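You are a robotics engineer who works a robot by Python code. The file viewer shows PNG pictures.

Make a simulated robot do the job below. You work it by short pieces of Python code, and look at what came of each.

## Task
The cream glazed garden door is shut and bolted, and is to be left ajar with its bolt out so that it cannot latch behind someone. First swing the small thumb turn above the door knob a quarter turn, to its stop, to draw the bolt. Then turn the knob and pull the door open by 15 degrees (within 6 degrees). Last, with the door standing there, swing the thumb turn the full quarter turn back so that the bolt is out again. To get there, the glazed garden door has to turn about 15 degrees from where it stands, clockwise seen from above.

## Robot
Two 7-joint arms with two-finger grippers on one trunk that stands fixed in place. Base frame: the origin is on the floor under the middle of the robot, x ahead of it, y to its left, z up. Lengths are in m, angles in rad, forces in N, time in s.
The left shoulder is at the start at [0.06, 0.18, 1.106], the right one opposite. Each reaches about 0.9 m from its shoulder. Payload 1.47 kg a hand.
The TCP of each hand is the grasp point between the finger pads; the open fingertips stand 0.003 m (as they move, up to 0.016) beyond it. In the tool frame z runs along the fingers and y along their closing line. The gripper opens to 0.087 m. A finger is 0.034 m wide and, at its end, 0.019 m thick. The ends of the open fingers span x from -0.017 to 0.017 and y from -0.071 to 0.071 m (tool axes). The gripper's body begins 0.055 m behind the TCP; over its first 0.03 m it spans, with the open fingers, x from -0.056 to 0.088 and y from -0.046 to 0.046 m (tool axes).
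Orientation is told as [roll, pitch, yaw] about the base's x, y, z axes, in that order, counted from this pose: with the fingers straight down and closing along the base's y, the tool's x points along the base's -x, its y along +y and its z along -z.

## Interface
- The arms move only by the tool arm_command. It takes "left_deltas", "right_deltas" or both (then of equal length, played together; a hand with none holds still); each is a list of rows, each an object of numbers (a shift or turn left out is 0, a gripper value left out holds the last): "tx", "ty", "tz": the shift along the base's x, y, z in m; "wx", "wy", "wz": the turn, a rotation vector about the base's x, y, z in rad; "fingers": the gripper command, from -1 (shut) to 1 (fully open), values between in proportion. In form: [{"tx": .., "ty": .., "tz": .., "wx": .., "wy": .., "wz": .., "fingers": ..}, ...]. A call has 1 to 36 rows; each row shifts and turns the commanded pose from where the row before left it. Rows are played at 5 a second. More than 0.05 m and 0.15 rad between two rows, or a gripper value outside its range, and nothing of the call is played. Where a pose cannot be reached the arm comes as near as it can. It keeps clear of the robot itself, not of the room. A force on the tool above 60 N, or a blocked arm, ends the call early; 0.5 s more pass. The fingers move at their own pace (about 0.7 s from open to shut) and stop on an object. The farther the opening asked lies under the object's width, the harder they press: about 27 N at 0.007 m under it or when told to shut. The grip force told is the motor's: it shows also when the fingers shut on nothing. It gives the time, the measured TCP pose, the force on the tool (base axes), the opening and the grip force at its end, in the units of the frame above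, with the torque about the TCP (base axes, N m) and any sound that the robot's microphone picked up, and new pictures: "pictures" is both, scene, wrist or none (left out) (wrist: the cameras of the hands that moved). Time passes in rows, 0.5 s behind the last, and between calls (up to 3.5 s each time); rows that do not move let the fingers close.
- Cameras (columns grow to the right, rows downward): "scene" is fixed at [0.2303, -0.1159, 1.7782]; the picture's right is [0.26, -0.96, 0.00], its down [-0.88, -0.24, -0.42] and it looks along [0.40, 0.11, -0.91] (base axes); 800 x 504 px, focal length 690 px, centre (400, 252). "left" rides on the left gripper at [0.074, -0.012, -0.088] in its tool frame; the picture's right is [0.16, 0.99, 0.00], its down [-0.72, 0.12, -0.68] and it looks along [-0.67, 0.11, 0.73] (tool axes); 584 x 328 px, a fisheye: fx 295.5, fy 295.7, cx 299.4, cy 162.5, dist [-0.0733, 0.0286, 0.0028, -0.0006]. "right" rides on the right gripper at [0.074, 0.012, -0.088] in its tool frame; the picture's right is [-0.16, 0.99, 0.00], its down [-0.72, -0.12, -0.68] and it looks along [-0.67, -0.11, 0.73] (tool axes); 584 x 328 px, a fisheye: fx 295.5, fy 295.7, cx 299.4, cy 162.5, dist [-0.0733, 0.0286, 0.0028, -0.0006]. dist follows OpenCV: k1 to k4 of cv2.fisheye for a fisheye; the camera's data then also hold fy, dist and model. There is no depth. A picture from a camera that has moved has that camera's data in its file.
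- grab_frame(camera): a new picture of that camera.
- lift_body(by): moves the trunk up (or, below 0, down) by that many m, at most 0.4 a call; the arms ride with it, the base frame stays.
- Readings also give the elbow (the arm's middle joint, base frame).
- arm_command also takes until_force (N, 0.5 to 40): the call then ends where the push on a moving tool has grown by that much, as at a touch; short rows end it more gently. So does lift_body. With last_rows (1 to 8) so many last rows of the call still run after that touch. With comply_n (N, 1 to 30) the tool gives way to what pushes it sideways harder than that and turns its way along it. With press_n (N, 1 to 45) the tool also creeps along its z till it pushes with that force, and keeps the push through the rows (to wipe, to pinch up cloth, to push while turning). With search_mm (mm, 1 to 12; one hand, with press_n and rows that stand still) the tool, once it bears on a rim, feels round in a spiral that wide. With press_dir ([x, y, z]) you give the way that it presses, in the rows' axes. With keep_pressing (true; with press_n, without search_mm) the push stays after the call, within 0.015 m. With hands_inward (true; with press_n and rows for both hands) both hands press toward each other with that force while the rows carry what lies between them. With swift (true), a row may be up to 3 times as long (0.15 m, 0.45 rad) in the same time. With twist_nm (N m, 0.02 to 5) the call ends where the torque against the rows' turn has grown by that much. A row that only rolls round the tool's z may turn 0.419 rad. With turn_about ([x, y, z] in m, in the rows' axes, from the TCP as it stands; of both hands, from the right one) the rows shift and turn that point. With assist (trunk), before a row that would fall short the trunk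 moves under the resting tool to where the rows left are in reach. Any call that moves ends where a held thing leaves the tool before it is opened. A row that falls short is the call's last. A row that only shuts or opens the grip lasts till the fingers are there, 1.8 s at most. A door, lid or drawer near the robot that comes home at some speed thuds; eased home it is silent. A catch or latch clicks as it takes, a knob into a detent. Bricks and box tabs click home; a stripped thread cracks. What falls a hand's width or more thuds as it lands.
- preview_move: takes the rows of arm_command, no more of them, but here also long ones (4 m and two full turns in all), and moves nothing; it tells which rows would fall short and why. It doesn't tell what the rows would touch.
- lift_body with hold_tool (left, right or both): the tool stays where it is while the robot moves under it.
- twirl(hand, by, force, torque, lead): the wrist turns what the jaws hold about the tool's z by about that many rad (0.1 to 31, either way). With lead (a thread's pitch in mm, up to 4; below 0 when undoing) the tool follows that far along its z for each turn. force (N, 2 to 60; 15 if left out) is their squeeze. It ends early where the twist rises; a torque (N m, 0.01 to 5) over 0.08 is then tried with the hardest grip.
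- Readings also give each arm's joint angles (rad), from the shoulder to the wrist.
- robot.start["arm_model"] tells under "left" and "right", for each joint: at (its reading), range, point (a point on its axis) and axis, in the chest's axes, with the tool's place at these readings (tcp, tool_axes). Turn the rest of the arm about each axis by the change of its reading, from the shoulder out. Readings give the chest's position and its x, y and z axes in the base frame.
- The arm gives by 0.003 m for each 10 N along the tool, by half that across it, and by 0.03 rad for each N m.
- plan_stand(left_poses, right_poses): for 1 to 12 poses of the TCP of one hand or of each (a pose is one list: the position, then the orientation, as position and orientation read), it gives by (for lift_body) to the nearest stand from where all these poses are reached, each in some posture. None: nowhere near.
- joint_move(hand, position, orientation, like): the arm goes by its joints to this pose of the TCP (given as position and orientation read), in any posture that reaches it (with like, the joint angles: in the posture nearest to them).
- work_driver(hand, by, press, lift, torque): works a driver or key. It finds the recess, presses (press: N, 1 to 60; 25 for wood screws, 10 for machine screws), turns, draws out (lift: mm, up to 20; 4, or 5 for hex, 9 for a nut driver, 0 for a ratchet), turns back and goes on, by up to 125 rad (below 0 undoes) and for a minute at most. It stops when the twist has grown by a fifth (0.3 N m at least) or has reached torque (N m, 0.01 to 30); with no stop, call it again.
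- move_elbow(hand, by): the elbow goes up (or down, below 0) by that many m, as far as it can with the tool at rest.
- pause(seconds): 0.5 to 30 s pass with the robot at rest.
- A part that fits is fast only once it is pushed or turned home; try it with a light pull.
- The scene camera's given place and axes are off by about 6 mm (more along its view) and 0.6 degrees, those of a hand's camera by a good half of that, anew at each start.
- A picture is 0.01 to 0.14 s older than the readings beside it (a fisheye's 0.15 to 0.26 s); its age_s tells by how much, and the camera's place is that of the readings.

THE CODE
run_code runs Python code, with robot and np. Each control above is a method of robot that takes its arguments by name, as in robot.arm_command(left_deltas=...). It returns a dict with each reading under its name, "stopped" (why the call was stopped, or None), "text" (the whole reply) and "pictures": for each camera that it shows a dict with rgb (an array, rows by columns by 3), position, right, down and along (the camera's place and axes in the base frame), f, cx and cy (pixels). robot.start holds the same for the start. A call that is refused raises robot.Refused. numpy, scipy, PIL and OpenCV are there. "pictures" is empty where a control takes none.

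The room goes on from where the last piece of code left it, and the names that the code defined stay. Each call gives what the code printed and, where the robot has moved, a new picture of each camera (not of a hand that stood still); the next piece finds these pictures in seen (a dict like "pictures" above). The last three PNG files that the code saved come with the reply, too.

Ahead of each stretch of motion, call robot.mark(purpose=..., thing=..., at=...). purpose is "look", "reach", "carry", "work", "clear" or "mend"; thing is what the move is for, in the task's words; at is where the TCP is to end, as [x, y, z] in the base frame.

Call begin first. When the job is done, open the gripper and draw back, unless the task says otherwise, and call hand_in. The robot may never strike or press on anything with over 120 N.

Request:
begin()

```text
The code runs in /workdir/runs/start0.
time: 0.0
left_position: [0.4915, 0.1716, 1.1865]
left_orientation: [0.001, 0.001, -0.001]
left_force: [-0.4, 0.2, -0.7]
left_wrist_torque: [-0.01, -0.01, 0.01]
left_gripper_width: 0.0868
left_grasp_force: 0.1
left_joint angles: [-0.236, 0.227, -0.007, 1.731, -0.354, 1.283, 0.347]
left_elbow: [0.1764, 0.2748, 1.4415]
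right_position: [0.5769, -0.2674, 1.1412]
right_orientation: [0.0, -0.001, 0.001]
right_force: [0.0, 0.1, -0.7]
right_wrist_torque: [0.0, 0.04, 0.0]
right_gripper_width: 0.0868
right_grasp_force: 0.1
right_joint angles: [-0.072, 0.433, -0.113, 1.463, -0.319, 1.253, 0.07]
right_elbow: [0.2454, -0.2781, 1.4042]
trunk travel left (down, up): [-0.105, 0.125]
chest position: [0.0305, 0.0009, 1.1048]
chest axes: [[1.0, 0.0002, 0.0], [-0.0002, 1.0, 0.0], [0.0, 0.0, 1.0]]
at 0 s; pictures: scene, right, left
```

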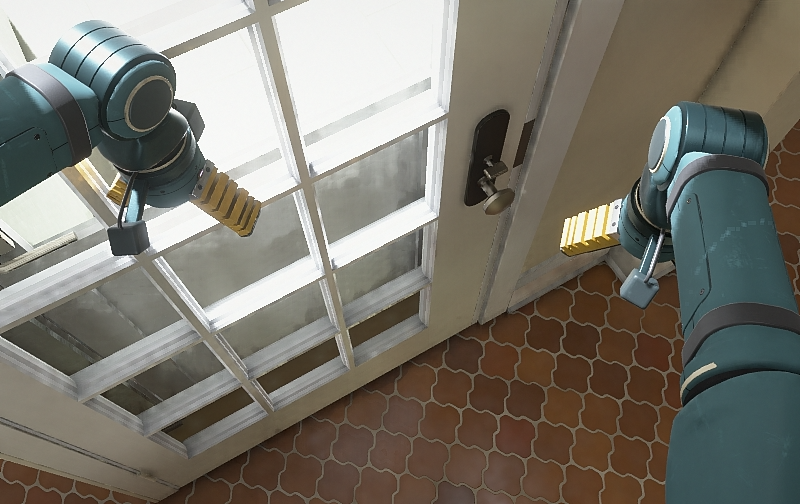

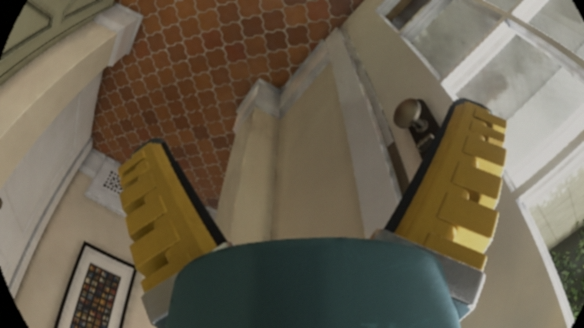

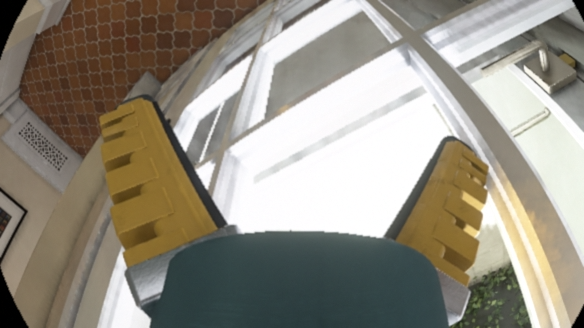

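```python
from PIL import Image
import cv2
S=robot.start
print(S.keys())
P=S['pictures']
for k,v in P.items():
    print(k,{a:(b if a!='rgb' else b.shape) for a,b in v.items()})
print(S['arm_model'])
def crop(p,box,s,name):
    im=Image.fromarray(np.asarray(p['rgb']).astype(np.uint8)).crop(box)
    im=im.resize((im.width*s,im.height*s),Image.BICUBIC); im.save(name)
crop(P['scene'],(440,90,560,230),7,'a.png')
crop(P['right'],(360,70,480,190),7,'b.png')
crop(P['scene'],(0,0,800,504),2,'c.png')
```

```text
dict_keys(['stopped', 'text', 'time', 'left_position', 'left_orientation', 'left_force', 'left_wrist_torque', 'left_gripper_width', 'left_grasp_force', 'left_joint angles', 'left_elbow', 'right_position', 'right_orientation', 'right_force', 'right_wrist_torque', 'right_gripper_width', 'right_grasp_force', 'right_joint angles', 'right_elbow', 'trunk travel left (down, up)', 'chest position', 'chest axes', 'pictures', 'arm_model'])
scene {'position': array([ 0.2303, -0.1159,  1.7782]), 'right': array([ 0.2625, -0.9649,  0.    ]), 'down': array([-0.8773, -0.2387, -0.4165]), 'along': array([ 0.4019,  0.1093, -0.9091]), 'f': 690.0, 'cx': 400.0, 'cy': 252.0, 'age_s': 0.109, 'rgb': (504, 800, 3)}
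right {'position': array([ 0.5026, -0.2539,  1.2286]), 'right': array([1.569e-01, 9.876e-01, 7.000e-04]), 'down': array([ 0.7245, -0.1156,  0.6795]), 'along': array([ 0.6711, -0.1061, -0.7337]), 'f': 295.5, 'cx': 299.4, 'cy': 162.5, 'fy': 295.7, 'dist': array([-0.0733,  0.0286,  0.0028, -0.0006]), 'model': 'fisheye', 'age_s': 0.211, 'rgb': (328, 584, 3)}
left {'position': array([0.4168, 0.1597, 1.2743]), 'right': array([-0.1584,  0.9874, -0.0012]), 'down': array([0.7237, 0.1168, 0.6801]), 'along': array([ 0.6717,  0.1068, -0.7331]), 'f': 295.5, 'cx': 299.4, 'cy': 162.5, 'fy': 295.7, 'dist': array([-0.0733,  0.0286,  0.0028, -0.0006]), 'model': 'fisheye', 'age_s': 0.156, 'rgb': (328, 584, 3)}
{'left': {'at': [-0.23649, 0.22759, -0.0075, 1.73084, -0.35378, 1.28352, 0.34767], 'range': [[-2.25147, 2.25147], [-1.46608, 2.05949], [-2.56563, 2.56563], [0.03491, 2.56563], [-2.86234, 2.86234], [-2.00713, 2.00713], [-3.00197, 3.00197]], 'point': [[0.03, 0.1229, -0.1556], [0.03, 0.1797, 0.0], [0.054, 0.2108, 0.1019], [0.1455, 0.2725, 0.3346], [0.2562, 0.2463, 0.3379], [0.4623, 0.1716, 0.2732], [0.4623, 0.1716, 0.2032]], 'axis': [[0.0, 0.3429, 0.9394], [0.2342, 0.9132, -0.3334], [-0.2194, -0.2844, -0.9333], [0.2271, 0.9154, -0.3323], [-0.9018, 0.3265, 0.2832], [0.3405, 0.9403, 0.0], [-0.0001, 0.0, 1.0]], 'slides': [False, False, False, False, False, False, False], 'tcp': [0.4623, 0.1716, 0.0808], 'tool_axes': [[-1.0, -0.0003, -0.0001], [-0.0003, 1.0, 0.0], [0.0001, 0.0, -1.0]]}, 'right': {'at': [-0.07191, 0.43319, -0.11275, 1.46171, -0.3187, 1.2535, 0.07034], 'range': [[-2.25147, 2.25147], [-1.46608, 2.05949], [-2.56563, 2.56563], [0.03491, 2.56563], [-2.86234, 2.86234], [-2.00713, 2.00713], [-3.00197, 3.00197]], 'point': [[0.03, -0.1229, -0.1556], [0.03, -0.1797, 0.0], [0.0757, -0.2106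, 0.0942], [0.2165, -0.279, 0.2988], [0.3303, -0.2827, 0.2991], [0.5468, -0.2674, 0.2279], [0.5469, -0.2674, 0.1579]], 'axis': [[0.0, 0.3429, -0.9394], [-0.0718, 0.9369, 0.342], [0.4187, -0.2829, 0.8629], [0.0306, 0.9541, 0.298], [0.9478, 0.067, -0.3118], [-0.0705, 0.9975, 0.0002], [0.0002, 0.0002, -1.0]], 'slides': [False, False, False, False, False, False, False], 'tcp': [0.5469, -0.2674, 0.0355], 'tool_axes': [[-1.0, -0.0003, -0.0002], [-0.0003, 1.0, 0.0002], [0.0002, 0.0002, -1.0]]}}
at 0 s; pictures: a.png, b.png, c.png
```

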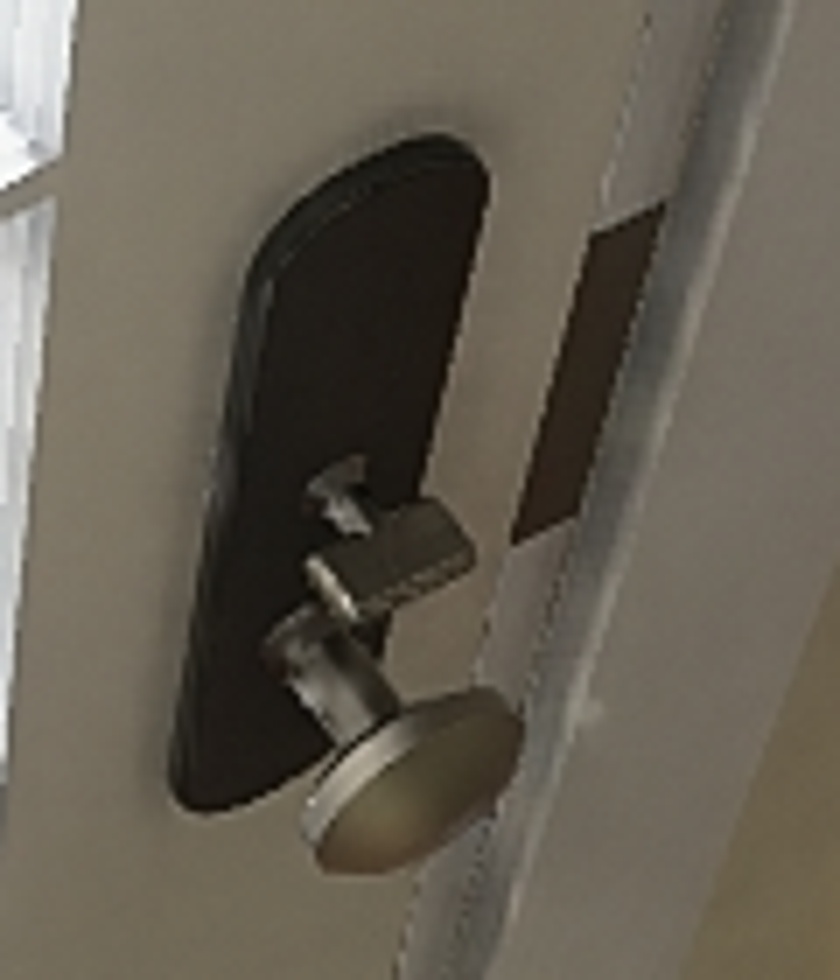

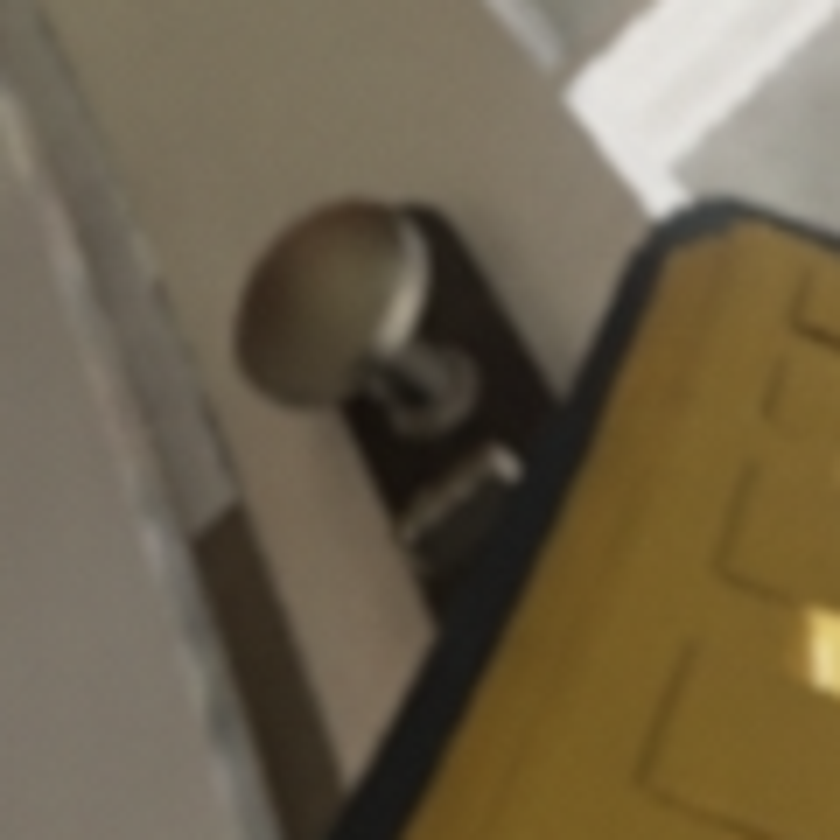

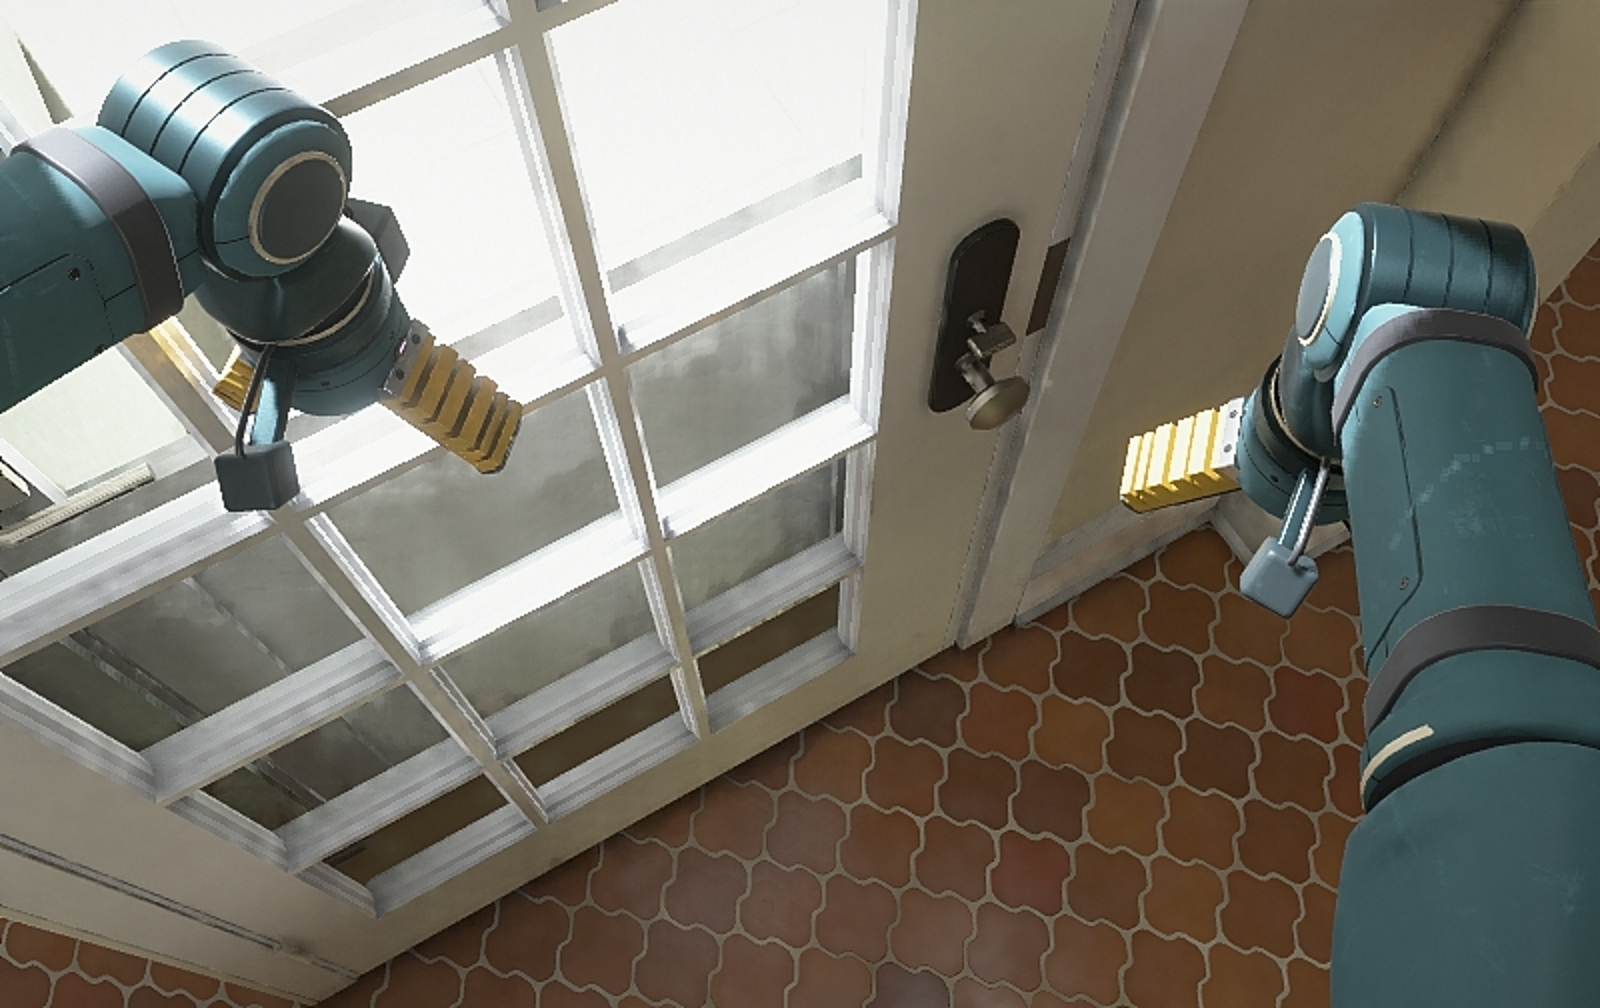

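```python
def ray(p,u,v):
    if p.get('model')=='fisheye':
        K=np.array([[p['f'],0,p['cx']],[0,p['fy'],p['cy']],[0,0,1.]])
        x,y=cv2.fisheye.undistortPoints(np.array([[[u,v]]],float),K,np.array(p['dist'],float))[0,0]
    else:
        x,y=(u-p['cx'])/p['f'],(v-p['cy'])/p['f']
    d=x*np.array(p['right'])+y*np.array(p['down'])+np.array(p['along'])
    return np.array(p['position']),d/np.linalg.norm(d)
def proj(p,X):
    X=np.atleast_2d(X)-np.array(p['position'])
    c=np.stack([X@np.array(p['right']),X@np.array(p['down']),X@np.array(p['along'])],1)
    if p.get('model')=='fisheye':
        r=np.hypot(c[:,0],c[:,1]); th=np.arctan2(r,c[:,2]); k=p['dist']
        td=th*(1+k[0]*th**2+k[1]*th**4+k[2]*th**6+k[3]*th**8)
        return np.stack([p['cx']+p['f']*td*c[:,0]/r,p['cy']+p['fy']*td*c[:,1]/r],1)
    return np.stack([p['cx']+p['f']*c[:,0]/c[:,2],p['cy']+p['f']*c[:,1]/c[:,2]],1)
def tri(rs):
    A=np.zeros((3,3));b=np.zeros(3)
    for o,d in rs:
        M=np.eye(3)-np.outer(d,d);A+=M;b+=M@o
    X=np.linalg.solve(A,b)
    return X,[float(np.linalg.norm(np.cross(X-o,d))) for o,d in rs]
def hit(r,p0,n):
    o,d=r; return o+d*((np.array(p0)-o)@np.array(n))/(d@np.array(n))
np.set_printoptions(precision=4,suppress=True)
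sc=P['scene'];rc=P['right'];lc=P['left']
for uv in [(180,487),(250,449),(350,393),(430,348),(477,322),(482,324),(508,312),(605,263),(158,501)]:
    print(uv,hit(ray(sc,*uv),[0,0,0],[0,0,1]))
print('knob',tri([ray(sc,440+415/7,90+785/7),ray(rc,360+322/7,70+305/7)]))
print('knob base',tri([ray(sc,440+305/7,90+645/7),ray(rc,360+435/7,70+390/7)]))
print('thumb left outer',tri([ray(sc,440+350/7,90+612/7),ray(rc,360+497/7,70+455/7)]))
print('strike corner',tri([ray(sc,440+512/7,90+545/7),ray(rc,360+238/7,70+498/7)]))
print('strike corner2',tri([ray(sc,440+577/7,90+517/7),ray(rc,360+192/7,70+542/7)]))
crop(rc,(0,0,584,328),3,'b.png');crop(lc,(0,0,584,328),3,'c.png');crop(sc,(0,380,240,504),6,'a.png')
```

```text
(180, 487) [0.2631 0.452  0.    ]
(250, 449) [0.3935 0.3181 0.    ]
(350, 393) [0.5945 0.1174 0.    ]
(430, 348) [ 0.7659 -0.0531  0.    ]
(477, 322) [ 0.8699 -0.1581  0.    ]
(482, 324) [ 0.8679 -0.1724  0.    ]
(508, 312) [ 0.9201 -0.2334  0.    ]
(605, 263) [ 1.135  -0.4677  0.    ]
(158, 501) [0.219 0.491 0.   ]
knob (array([ 0.7531, -0.1294,  0.8699]), [0.002674537100996377, 0.002674537100996483])
knob base (array([ 0.7807, -0.0992,  0.869 ]), [0.0022126306458003075, 0.002212630645800256])
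thumb left outer (array([ 0.7563, -0.1073,  0.9246]), [0.0013458217210434121, 0.0013458217210434726])
strike corner (array([ 0.835 , -0.1377,  0.8382]), [0.00026399103548675507, 0.0002639910354867186])
strike corner2 (array([ 0.8435, -0.1506,  0.8428]), [0.0005963771182875923, 0.0005963771182876811])
at 0 s; pictures: b.png, c.png, a.png
```

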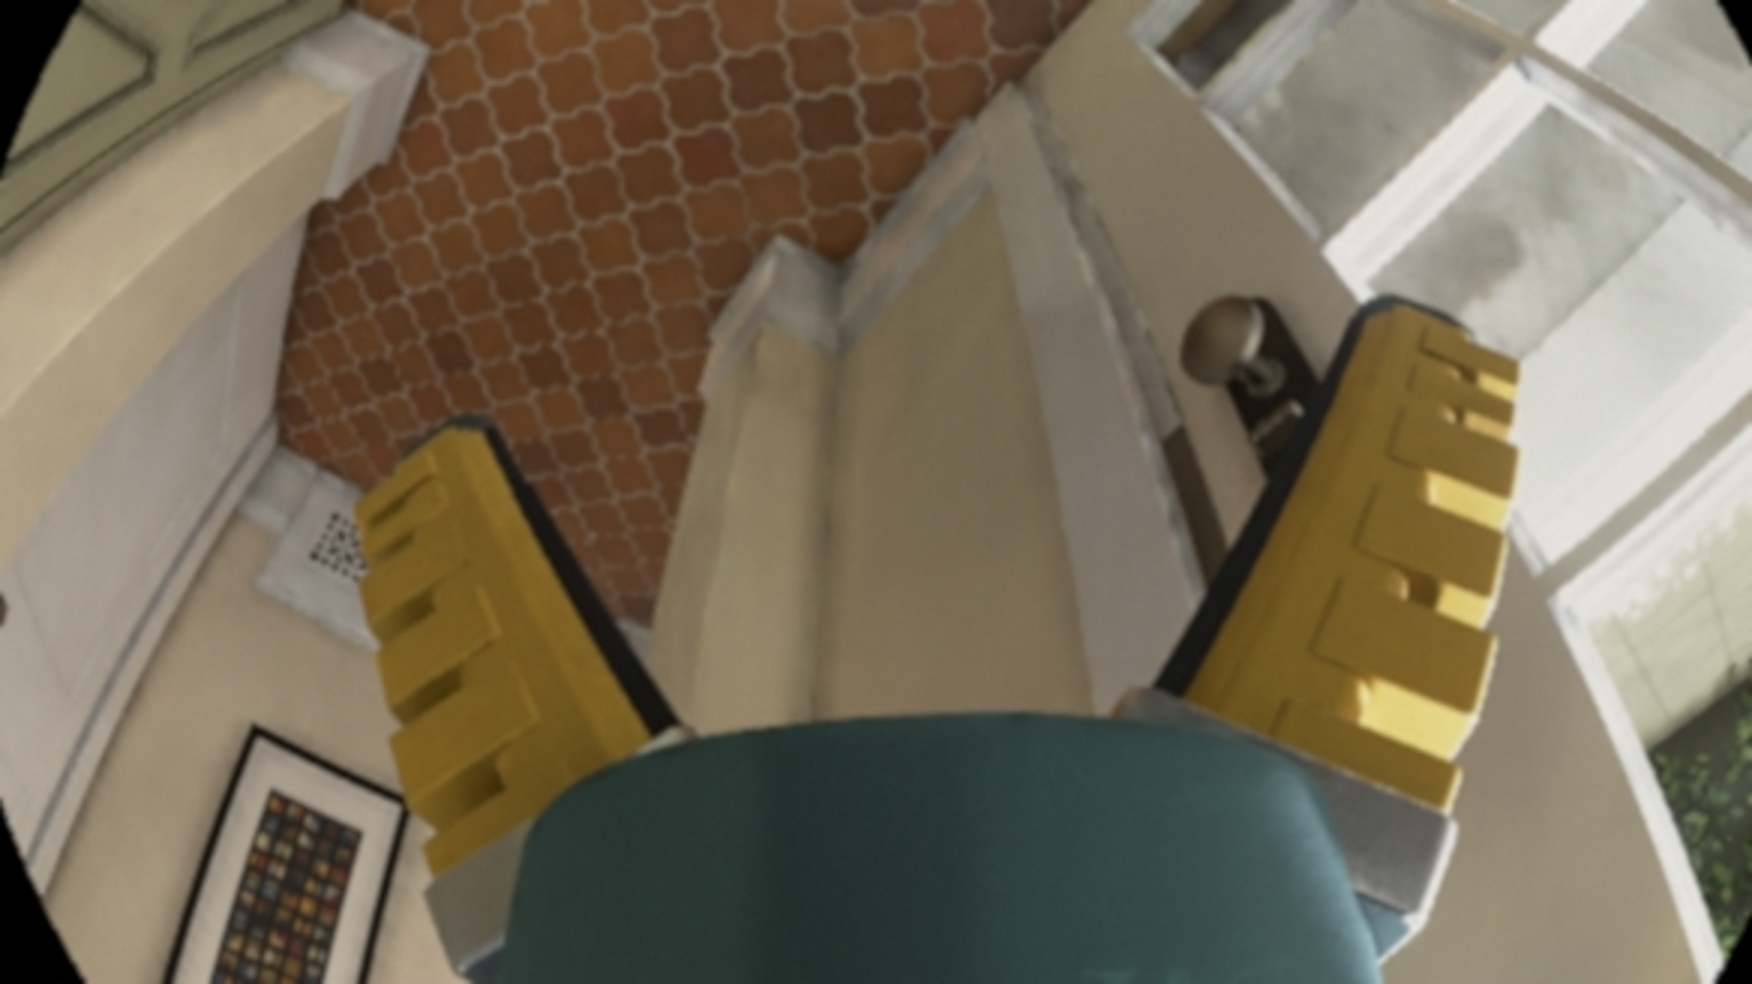

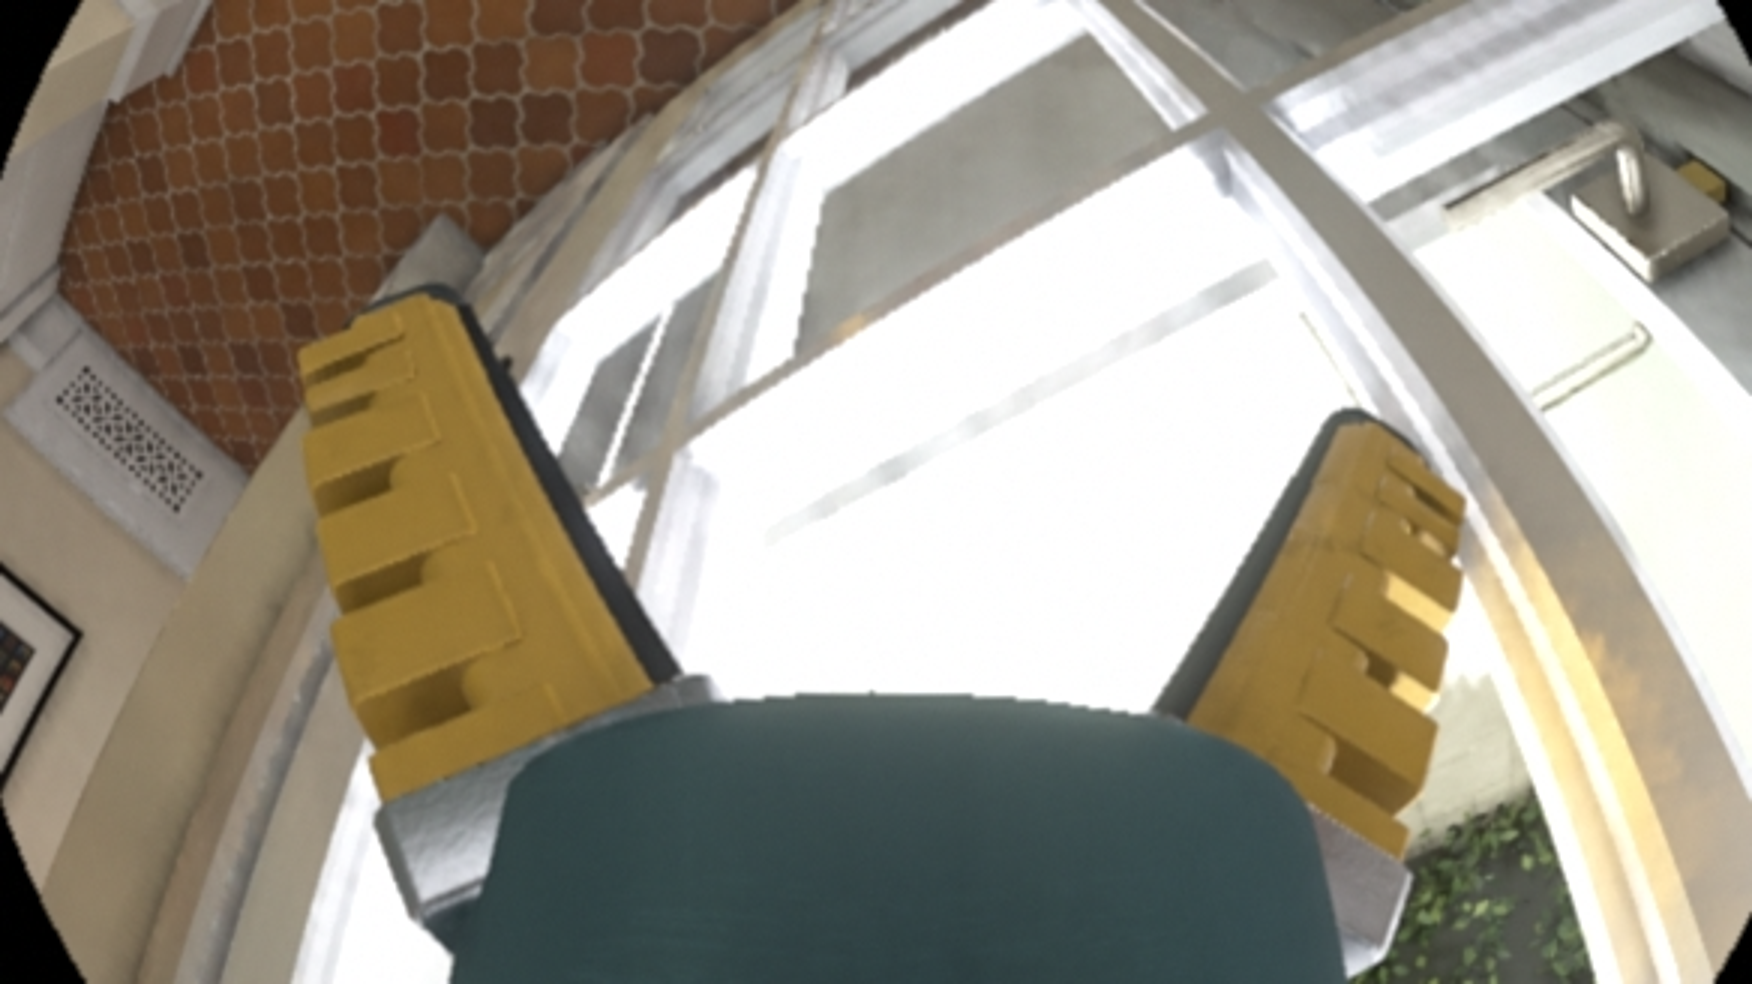

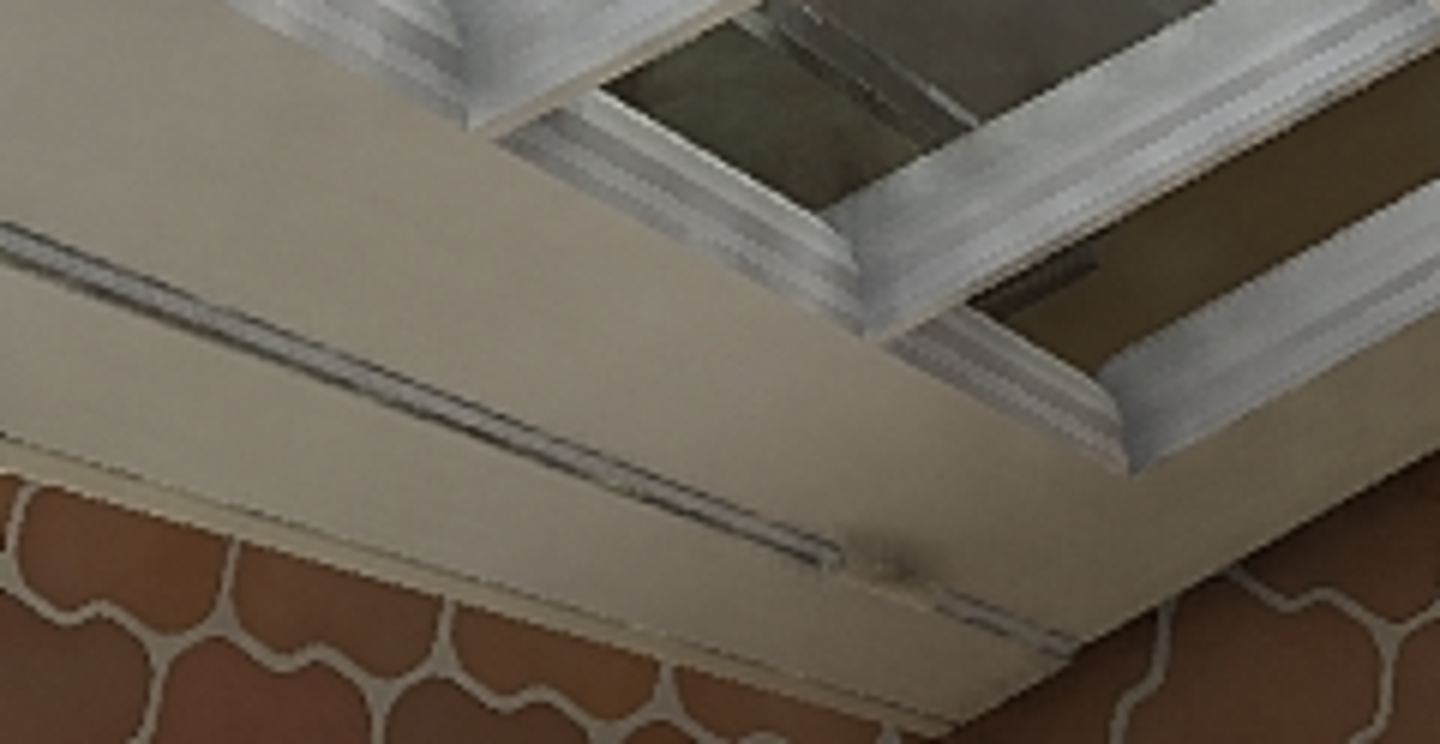

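```python
print('cross L', tri([ray(sc,285/2,520/2),ray(lc,1238/3,113/3)]))
print('cross R', tri([ray(sc,612/2,367/2),ray(lc,672/3,443/3),ray(rc,1520/3,45/3)]), tri([ray(sc,612/2,367/2),ray(lc,672/3,443/3)]))
print('cross R low', tri([ray(sc,657/2,545/2),ray(rc,1520/3,45/3)]), tri([ray(sc,657/2,545/2),ray(lc,775/3,140/3)]))
print('pane corner', tri([ray(sc,896/2,224/2),ray(rc,1550/3,602/3)]))
print('pane corner', tri([ray(sc,895/2,237/2),ray(rc,1537/3,578/3)]))
print('pane corner', tri([ray(sc,877/2,433/2),ray(rc,1325/3,255/3)]))
print('pane corner', tri([ray(sc,857/2,654/2),ray(rc,1128/3,35/3)]))
n=np.array([1,1,0])/np.sqrt(2); e=np.array([1,-1,0])/np.sqrt(2); Z=np.array([0,0,1.])
def rect(p,d,urange,zrange,res,name,n=n,e=e):
    us=np.arange(urange[0],urange[1],res); zs=np.arange(zrange[1],zrange[0],-res)
    U,ZZ=np.meshgrid(us,zs)
    X=d*n+U.reshape(-1,1)*e+ZZ.reshape(-1,1)*Z
    uv=proj(p,X).reshape(U.shape+(2,)).astype(np.float32)
    im=cv2.remap(np.asarray(p['rgb']).astype(np.uint8),uv[...,0],uv[...,1],cv2.INTER_CUBIC)
    Image.fromarray(im).save(name)
rect(sc,0.7/np.sqrt(2),(-0.3,0.9),(0,1.5),0.0015,'a.png')
crop(sc,(40,0,300,280),4,'b.png')
```

```text
cross L (array([0.4855, 0.2918, 0.9825]), [0.001461178778107378, 0.0014611787781074843])
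cross R (array([0.6489, 0.0889, 0.9271]), [0.054632335324251366, 0.0555892429783243, 0.0974325842193825]) (array([0.618 , 0.1106, 1.0417]), [0.0030887071852989797, 0.003088707185298981])
cross R low (array([0.6113, 0.1039, 0.7806]), [0.0033574858670875345, 0.0033574858670874287]) (array([0.6229, 0.1123, 0.738 ]), [0.0008520380428029489, 0.0008520380428033249])
pane corner (array([ 0.7485, -0.0383,  1.066 ]), [0.0014261149803609634, 0.0014261149803607798])
pane corner (array([ 0.7478, -0.0387,  1.0536]), [0.0016569080847702894, 0.0016569080847704106])
pane corner (array([ 0.7406, -0.0422,  0.807 ]), [0.0046108689684581225, 0.0046108689684580505])
pane corner (array([ 0.7337, -0.0446,  0.2918]), [0.009237116850227293, 0.009237116850227423])
at 0 s; pictures: a.png, b.png
```

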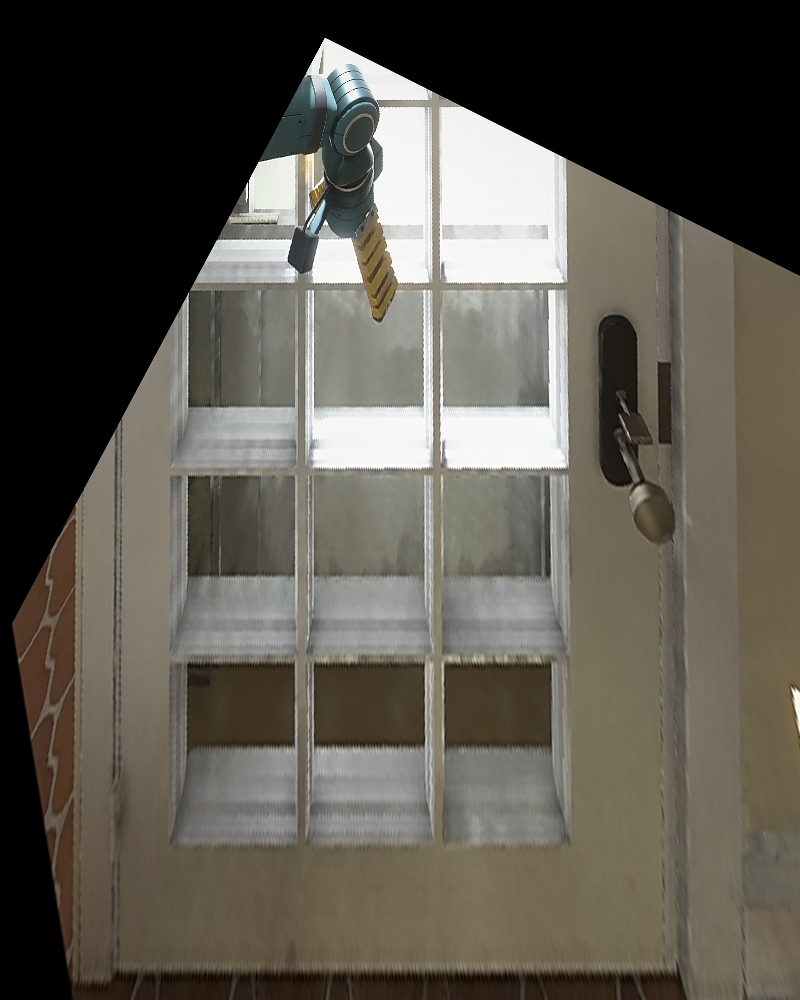

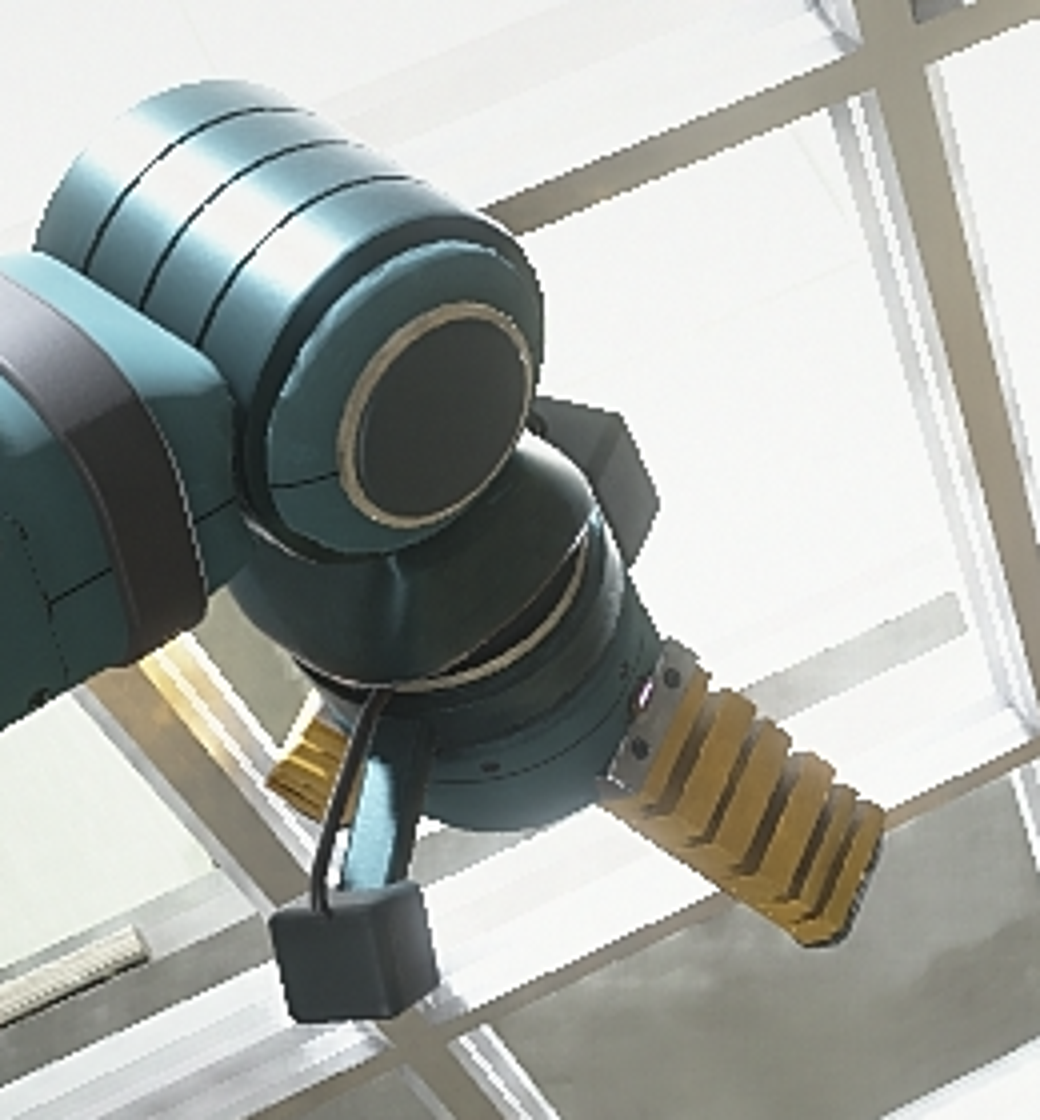

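```python
from scipy.spatial.transform import Rotation as Rot
R0=np.array([[-1,0,0],[0,1,0],[0,0,-1.]]).T
def R_of(o): return Rot.from_euler('xyz',o).as_matrix()@R0
def o_of(R): return Rot.from_matrix(R@R0.T).as_euler('xyz')
def frame(z,x):
    z=np.array(z,float);z/=np.linalg.norm(z);x=np.array(x,float);x-=z*(x@z);x/=np.linalg.norm(x)
    return np.stack([x,np.cross(z,x),z],1)
def row(dp=(0,0,0),w=(0,0,0),f=None):
    r=dict(tx=float(dp[0]),ty=float(dp[1]),tz=float(dp[2]),wx=float(w[0]),wy=float(w[1]),wz=float(w[2]))
    if f is not None: r['fingers']=float(f)
    return r
def fing(wd): return float(np.clip(2*wd/0.087-1,-1,1))
def ease(N):
    t=np.linspace(0,1,N+1); return 0.5*t+0.5*(3*t*t-2*t**3)
def line(p0,Ra,p1,Rb,N,f=None):
    w=Rot.from_matrix(Rb@Ra.T).as_rotvec(); dp=np.array(p1)-np.array(p0)
    return [row(dp*d,w*d,f) for d in np.diff(ease(N))]
pR=np.array(S['right_position']);RR=R_of(S['right_orientation'])
pL=np.array(S['left_position']);RL=R_of(S['left_orientation'])
T=np.array([0.773,-0.113,0.925])
R1=frame(n,-e)
pre=T-0.12*n
rowsR=line(pR,RR,pre,R1,18,fing(0.03))
pL1=np.array([0.30,0.03,1.1865])
rowsL=line(pL,RL,pL1,RL,18)
print(robot.preview_move(left_deltas=rowsL,right_deltas=rowsR)['text'])
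for sg in (-1,1):
    r=rowsR+[row(0.12*n)]+[row(w=n*sg*np.pi/12)]*6
    print(sg,robot.preview_move(right_deltas=r)['text'])
r=line(pR,RR,pre,frame(n,e),24)
for sg in (-1,1):
    print(sg,robot.preview_move(right_deltas=r+[row(0.12*n)]+[row(w=n*sg*np.pi/12)]*6))
```

```text
every row is in reach
-1 every row is in reach
1 every row is in reach
-1 {'stopped': None, 'text': 'every row is in reach', 'every row is in reach': '', 'pictures': {}}
1 {'stopped': None, 'text': 'every row is in reach', 'every row is in reach': '', 'pictures': {}}
at 0 s; pictures: scene
```

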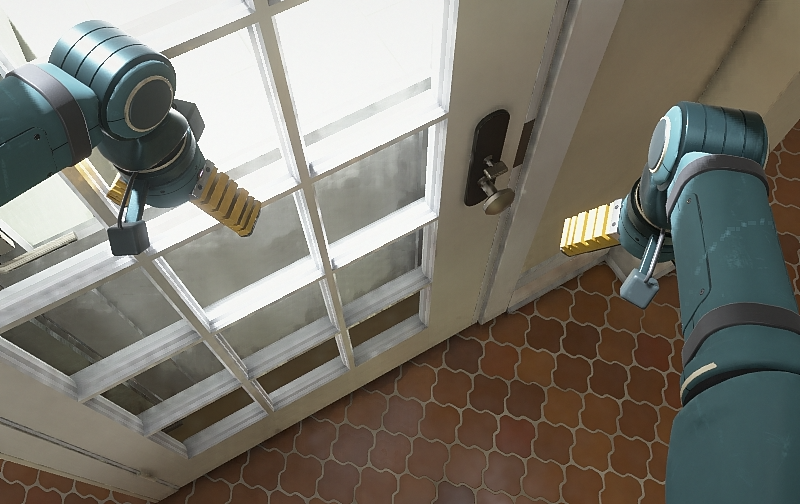

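```python
def bez(pts,Ra,Rb,N,f=None):
    s=ease(N); w=Rot.from_matrix(Rb@Ra.T).as_rotvec()
    def B(t):
        q=[np.array(p,float) for p in pts]
        while len(q)>1: q=[(1-t)*a+t*b for a,b in zip(q[:-1],q[1:])]
        return q[0]
    return [row(B(b)-B(a),w*(b-a),f) for a,b in zip(s[:-1],s[1:])]
def show(r,h='right'):
    print('stopped:',r['stopped'])
    for k in r:
        if k.startswith(h) or k in('time','chest position') or not(k.startswith(('left','right','chest','trunk')) or k in('text','pictures','stopped')): print(' ',k,r[k])
pL1=np.array([0.28,0.07,1.1865])
rowsL=bez([pL,pL+[-0.07,-0.10,0],pL1],RL,RL,18)
print(robot.preview_move(left_deltas=rowsL,right_deltas=rowsR)['text'])
robot.mark(purpose='reach',thing='thumb turn',at=pre.tolist())
r=robot.arm_command(left_deltas=rowsL,right_deltas=rowsR)
print(r['text'])
```

```text
every row is in reach
time: 4.0
left_position: [0.2799, 0.0696, 1.1873]
left_orientation: [0.001, -0.001, -0.001]
left_force: [0.3, 0.2, -0.3]
left_wrist_torque: [-0.01, 0.01, 0.0]
left_gripper_width: 0.0868
left_grasp_force: 0.0
left_joint angles: [-0.501, -0.131, 0.213, 2.258, -0.25, 1.251, 0.817]
left_elbow: [0.047, 0.301, 1.4514]
right_position: [0.6881, -0.1985, 0.9251]
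right_orientation: [1.569, 0.001, -0.782]
right_force: [-0.2, -0.4, -0.2]
right_wrist_torque: [0.02, 0.01, 0.0]
right_gripper_width: 0.0313
right_grasp_force: 4.6
right_joint angles: [0.96, 1.281, 0.867, 1.573, 1.159, 0.541, -1.213]
right_elbow: [0.287, -0.4647, 1.085]
left joints allow a turn about the tool's z of: [3.84, -2.269]
right joints allow a turn about the tool's z of: [4.189, -3.491]
trunk travel left (down, up): [-0.105, 0.125]
chest position: [0.0304, 0.0009, 1.1049]
chest axes: [[1.0, 0.0, 0.0001], [0.0, 1.0, 0.0], [-0.0001, 0.0, 1.0]]
at 4 s; pictures: scene, right, left
```

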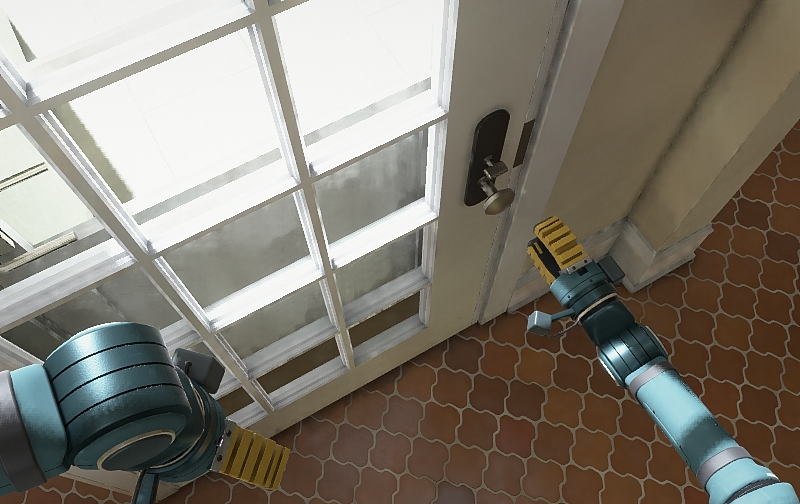

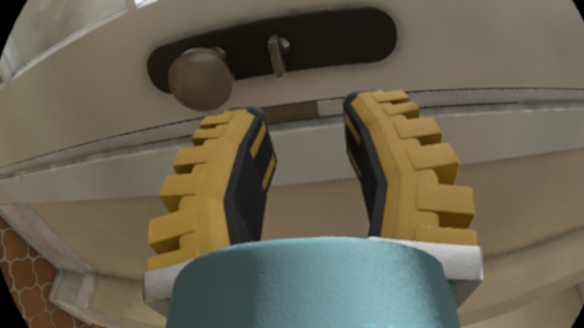

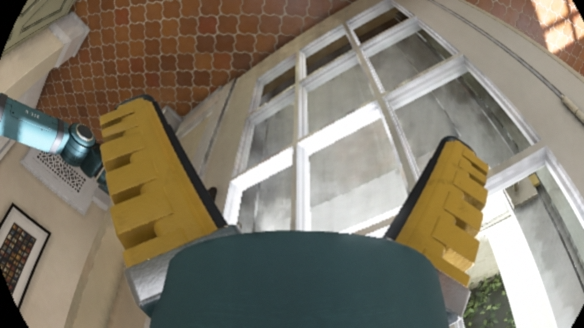

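```python
def avg(cam,k=6):
    ps=[robot.grab_frame(camera=cam)['pictures'][cam] for _ in range(k)]
    p=dict(ps[-1]); p['rgb']=np.mean([np.asarray(q['rgb'],float) for q in ps],0); return p
def cropg(p,box,s,name,g=0.6):
    a=(np.clip(np.asarray(p['rgb'],float)/255,0,1)**g*255).astype(np.uint8)
    im=Image.fromarray(a).crop(box); im=im.resize((im.width*s,im.height*s),Image.BICUBIC); im.save(name)
r1=r
rc1=seen['right'];sc1=seen['scene'];lc1=seen['left']
print({a:b for a,b in rc1.items() if a!='rgb'})
cropg(rc1,(140,0,410,140),6,'a.png')
cropg(rc1,(250,20,310,90),14,'b.png')
cropg(sc1,(460,140,530,220),12,'c.png')
```

```text
{'position': array([ 0.5736, -0.2083,  0.9359]), 'right': array([ 0.1124, -0.1129,  0.9872]), 'down': array([ 0.0369, -0.9924, -0.1177]), 'along': array([ 0.993 ,  0.0497, -0.1074]), 'f': 295.5, 'cx': 299.4, 'cy': 162.5, 'fy': 295.7, 'dist': array([-0.0733,  0.0286,  0.0028, -0.0006]), 'model': 'fisheye', 'age_s': 0.196}
at 4 s; pictures: a.png, b.png, c.png
```

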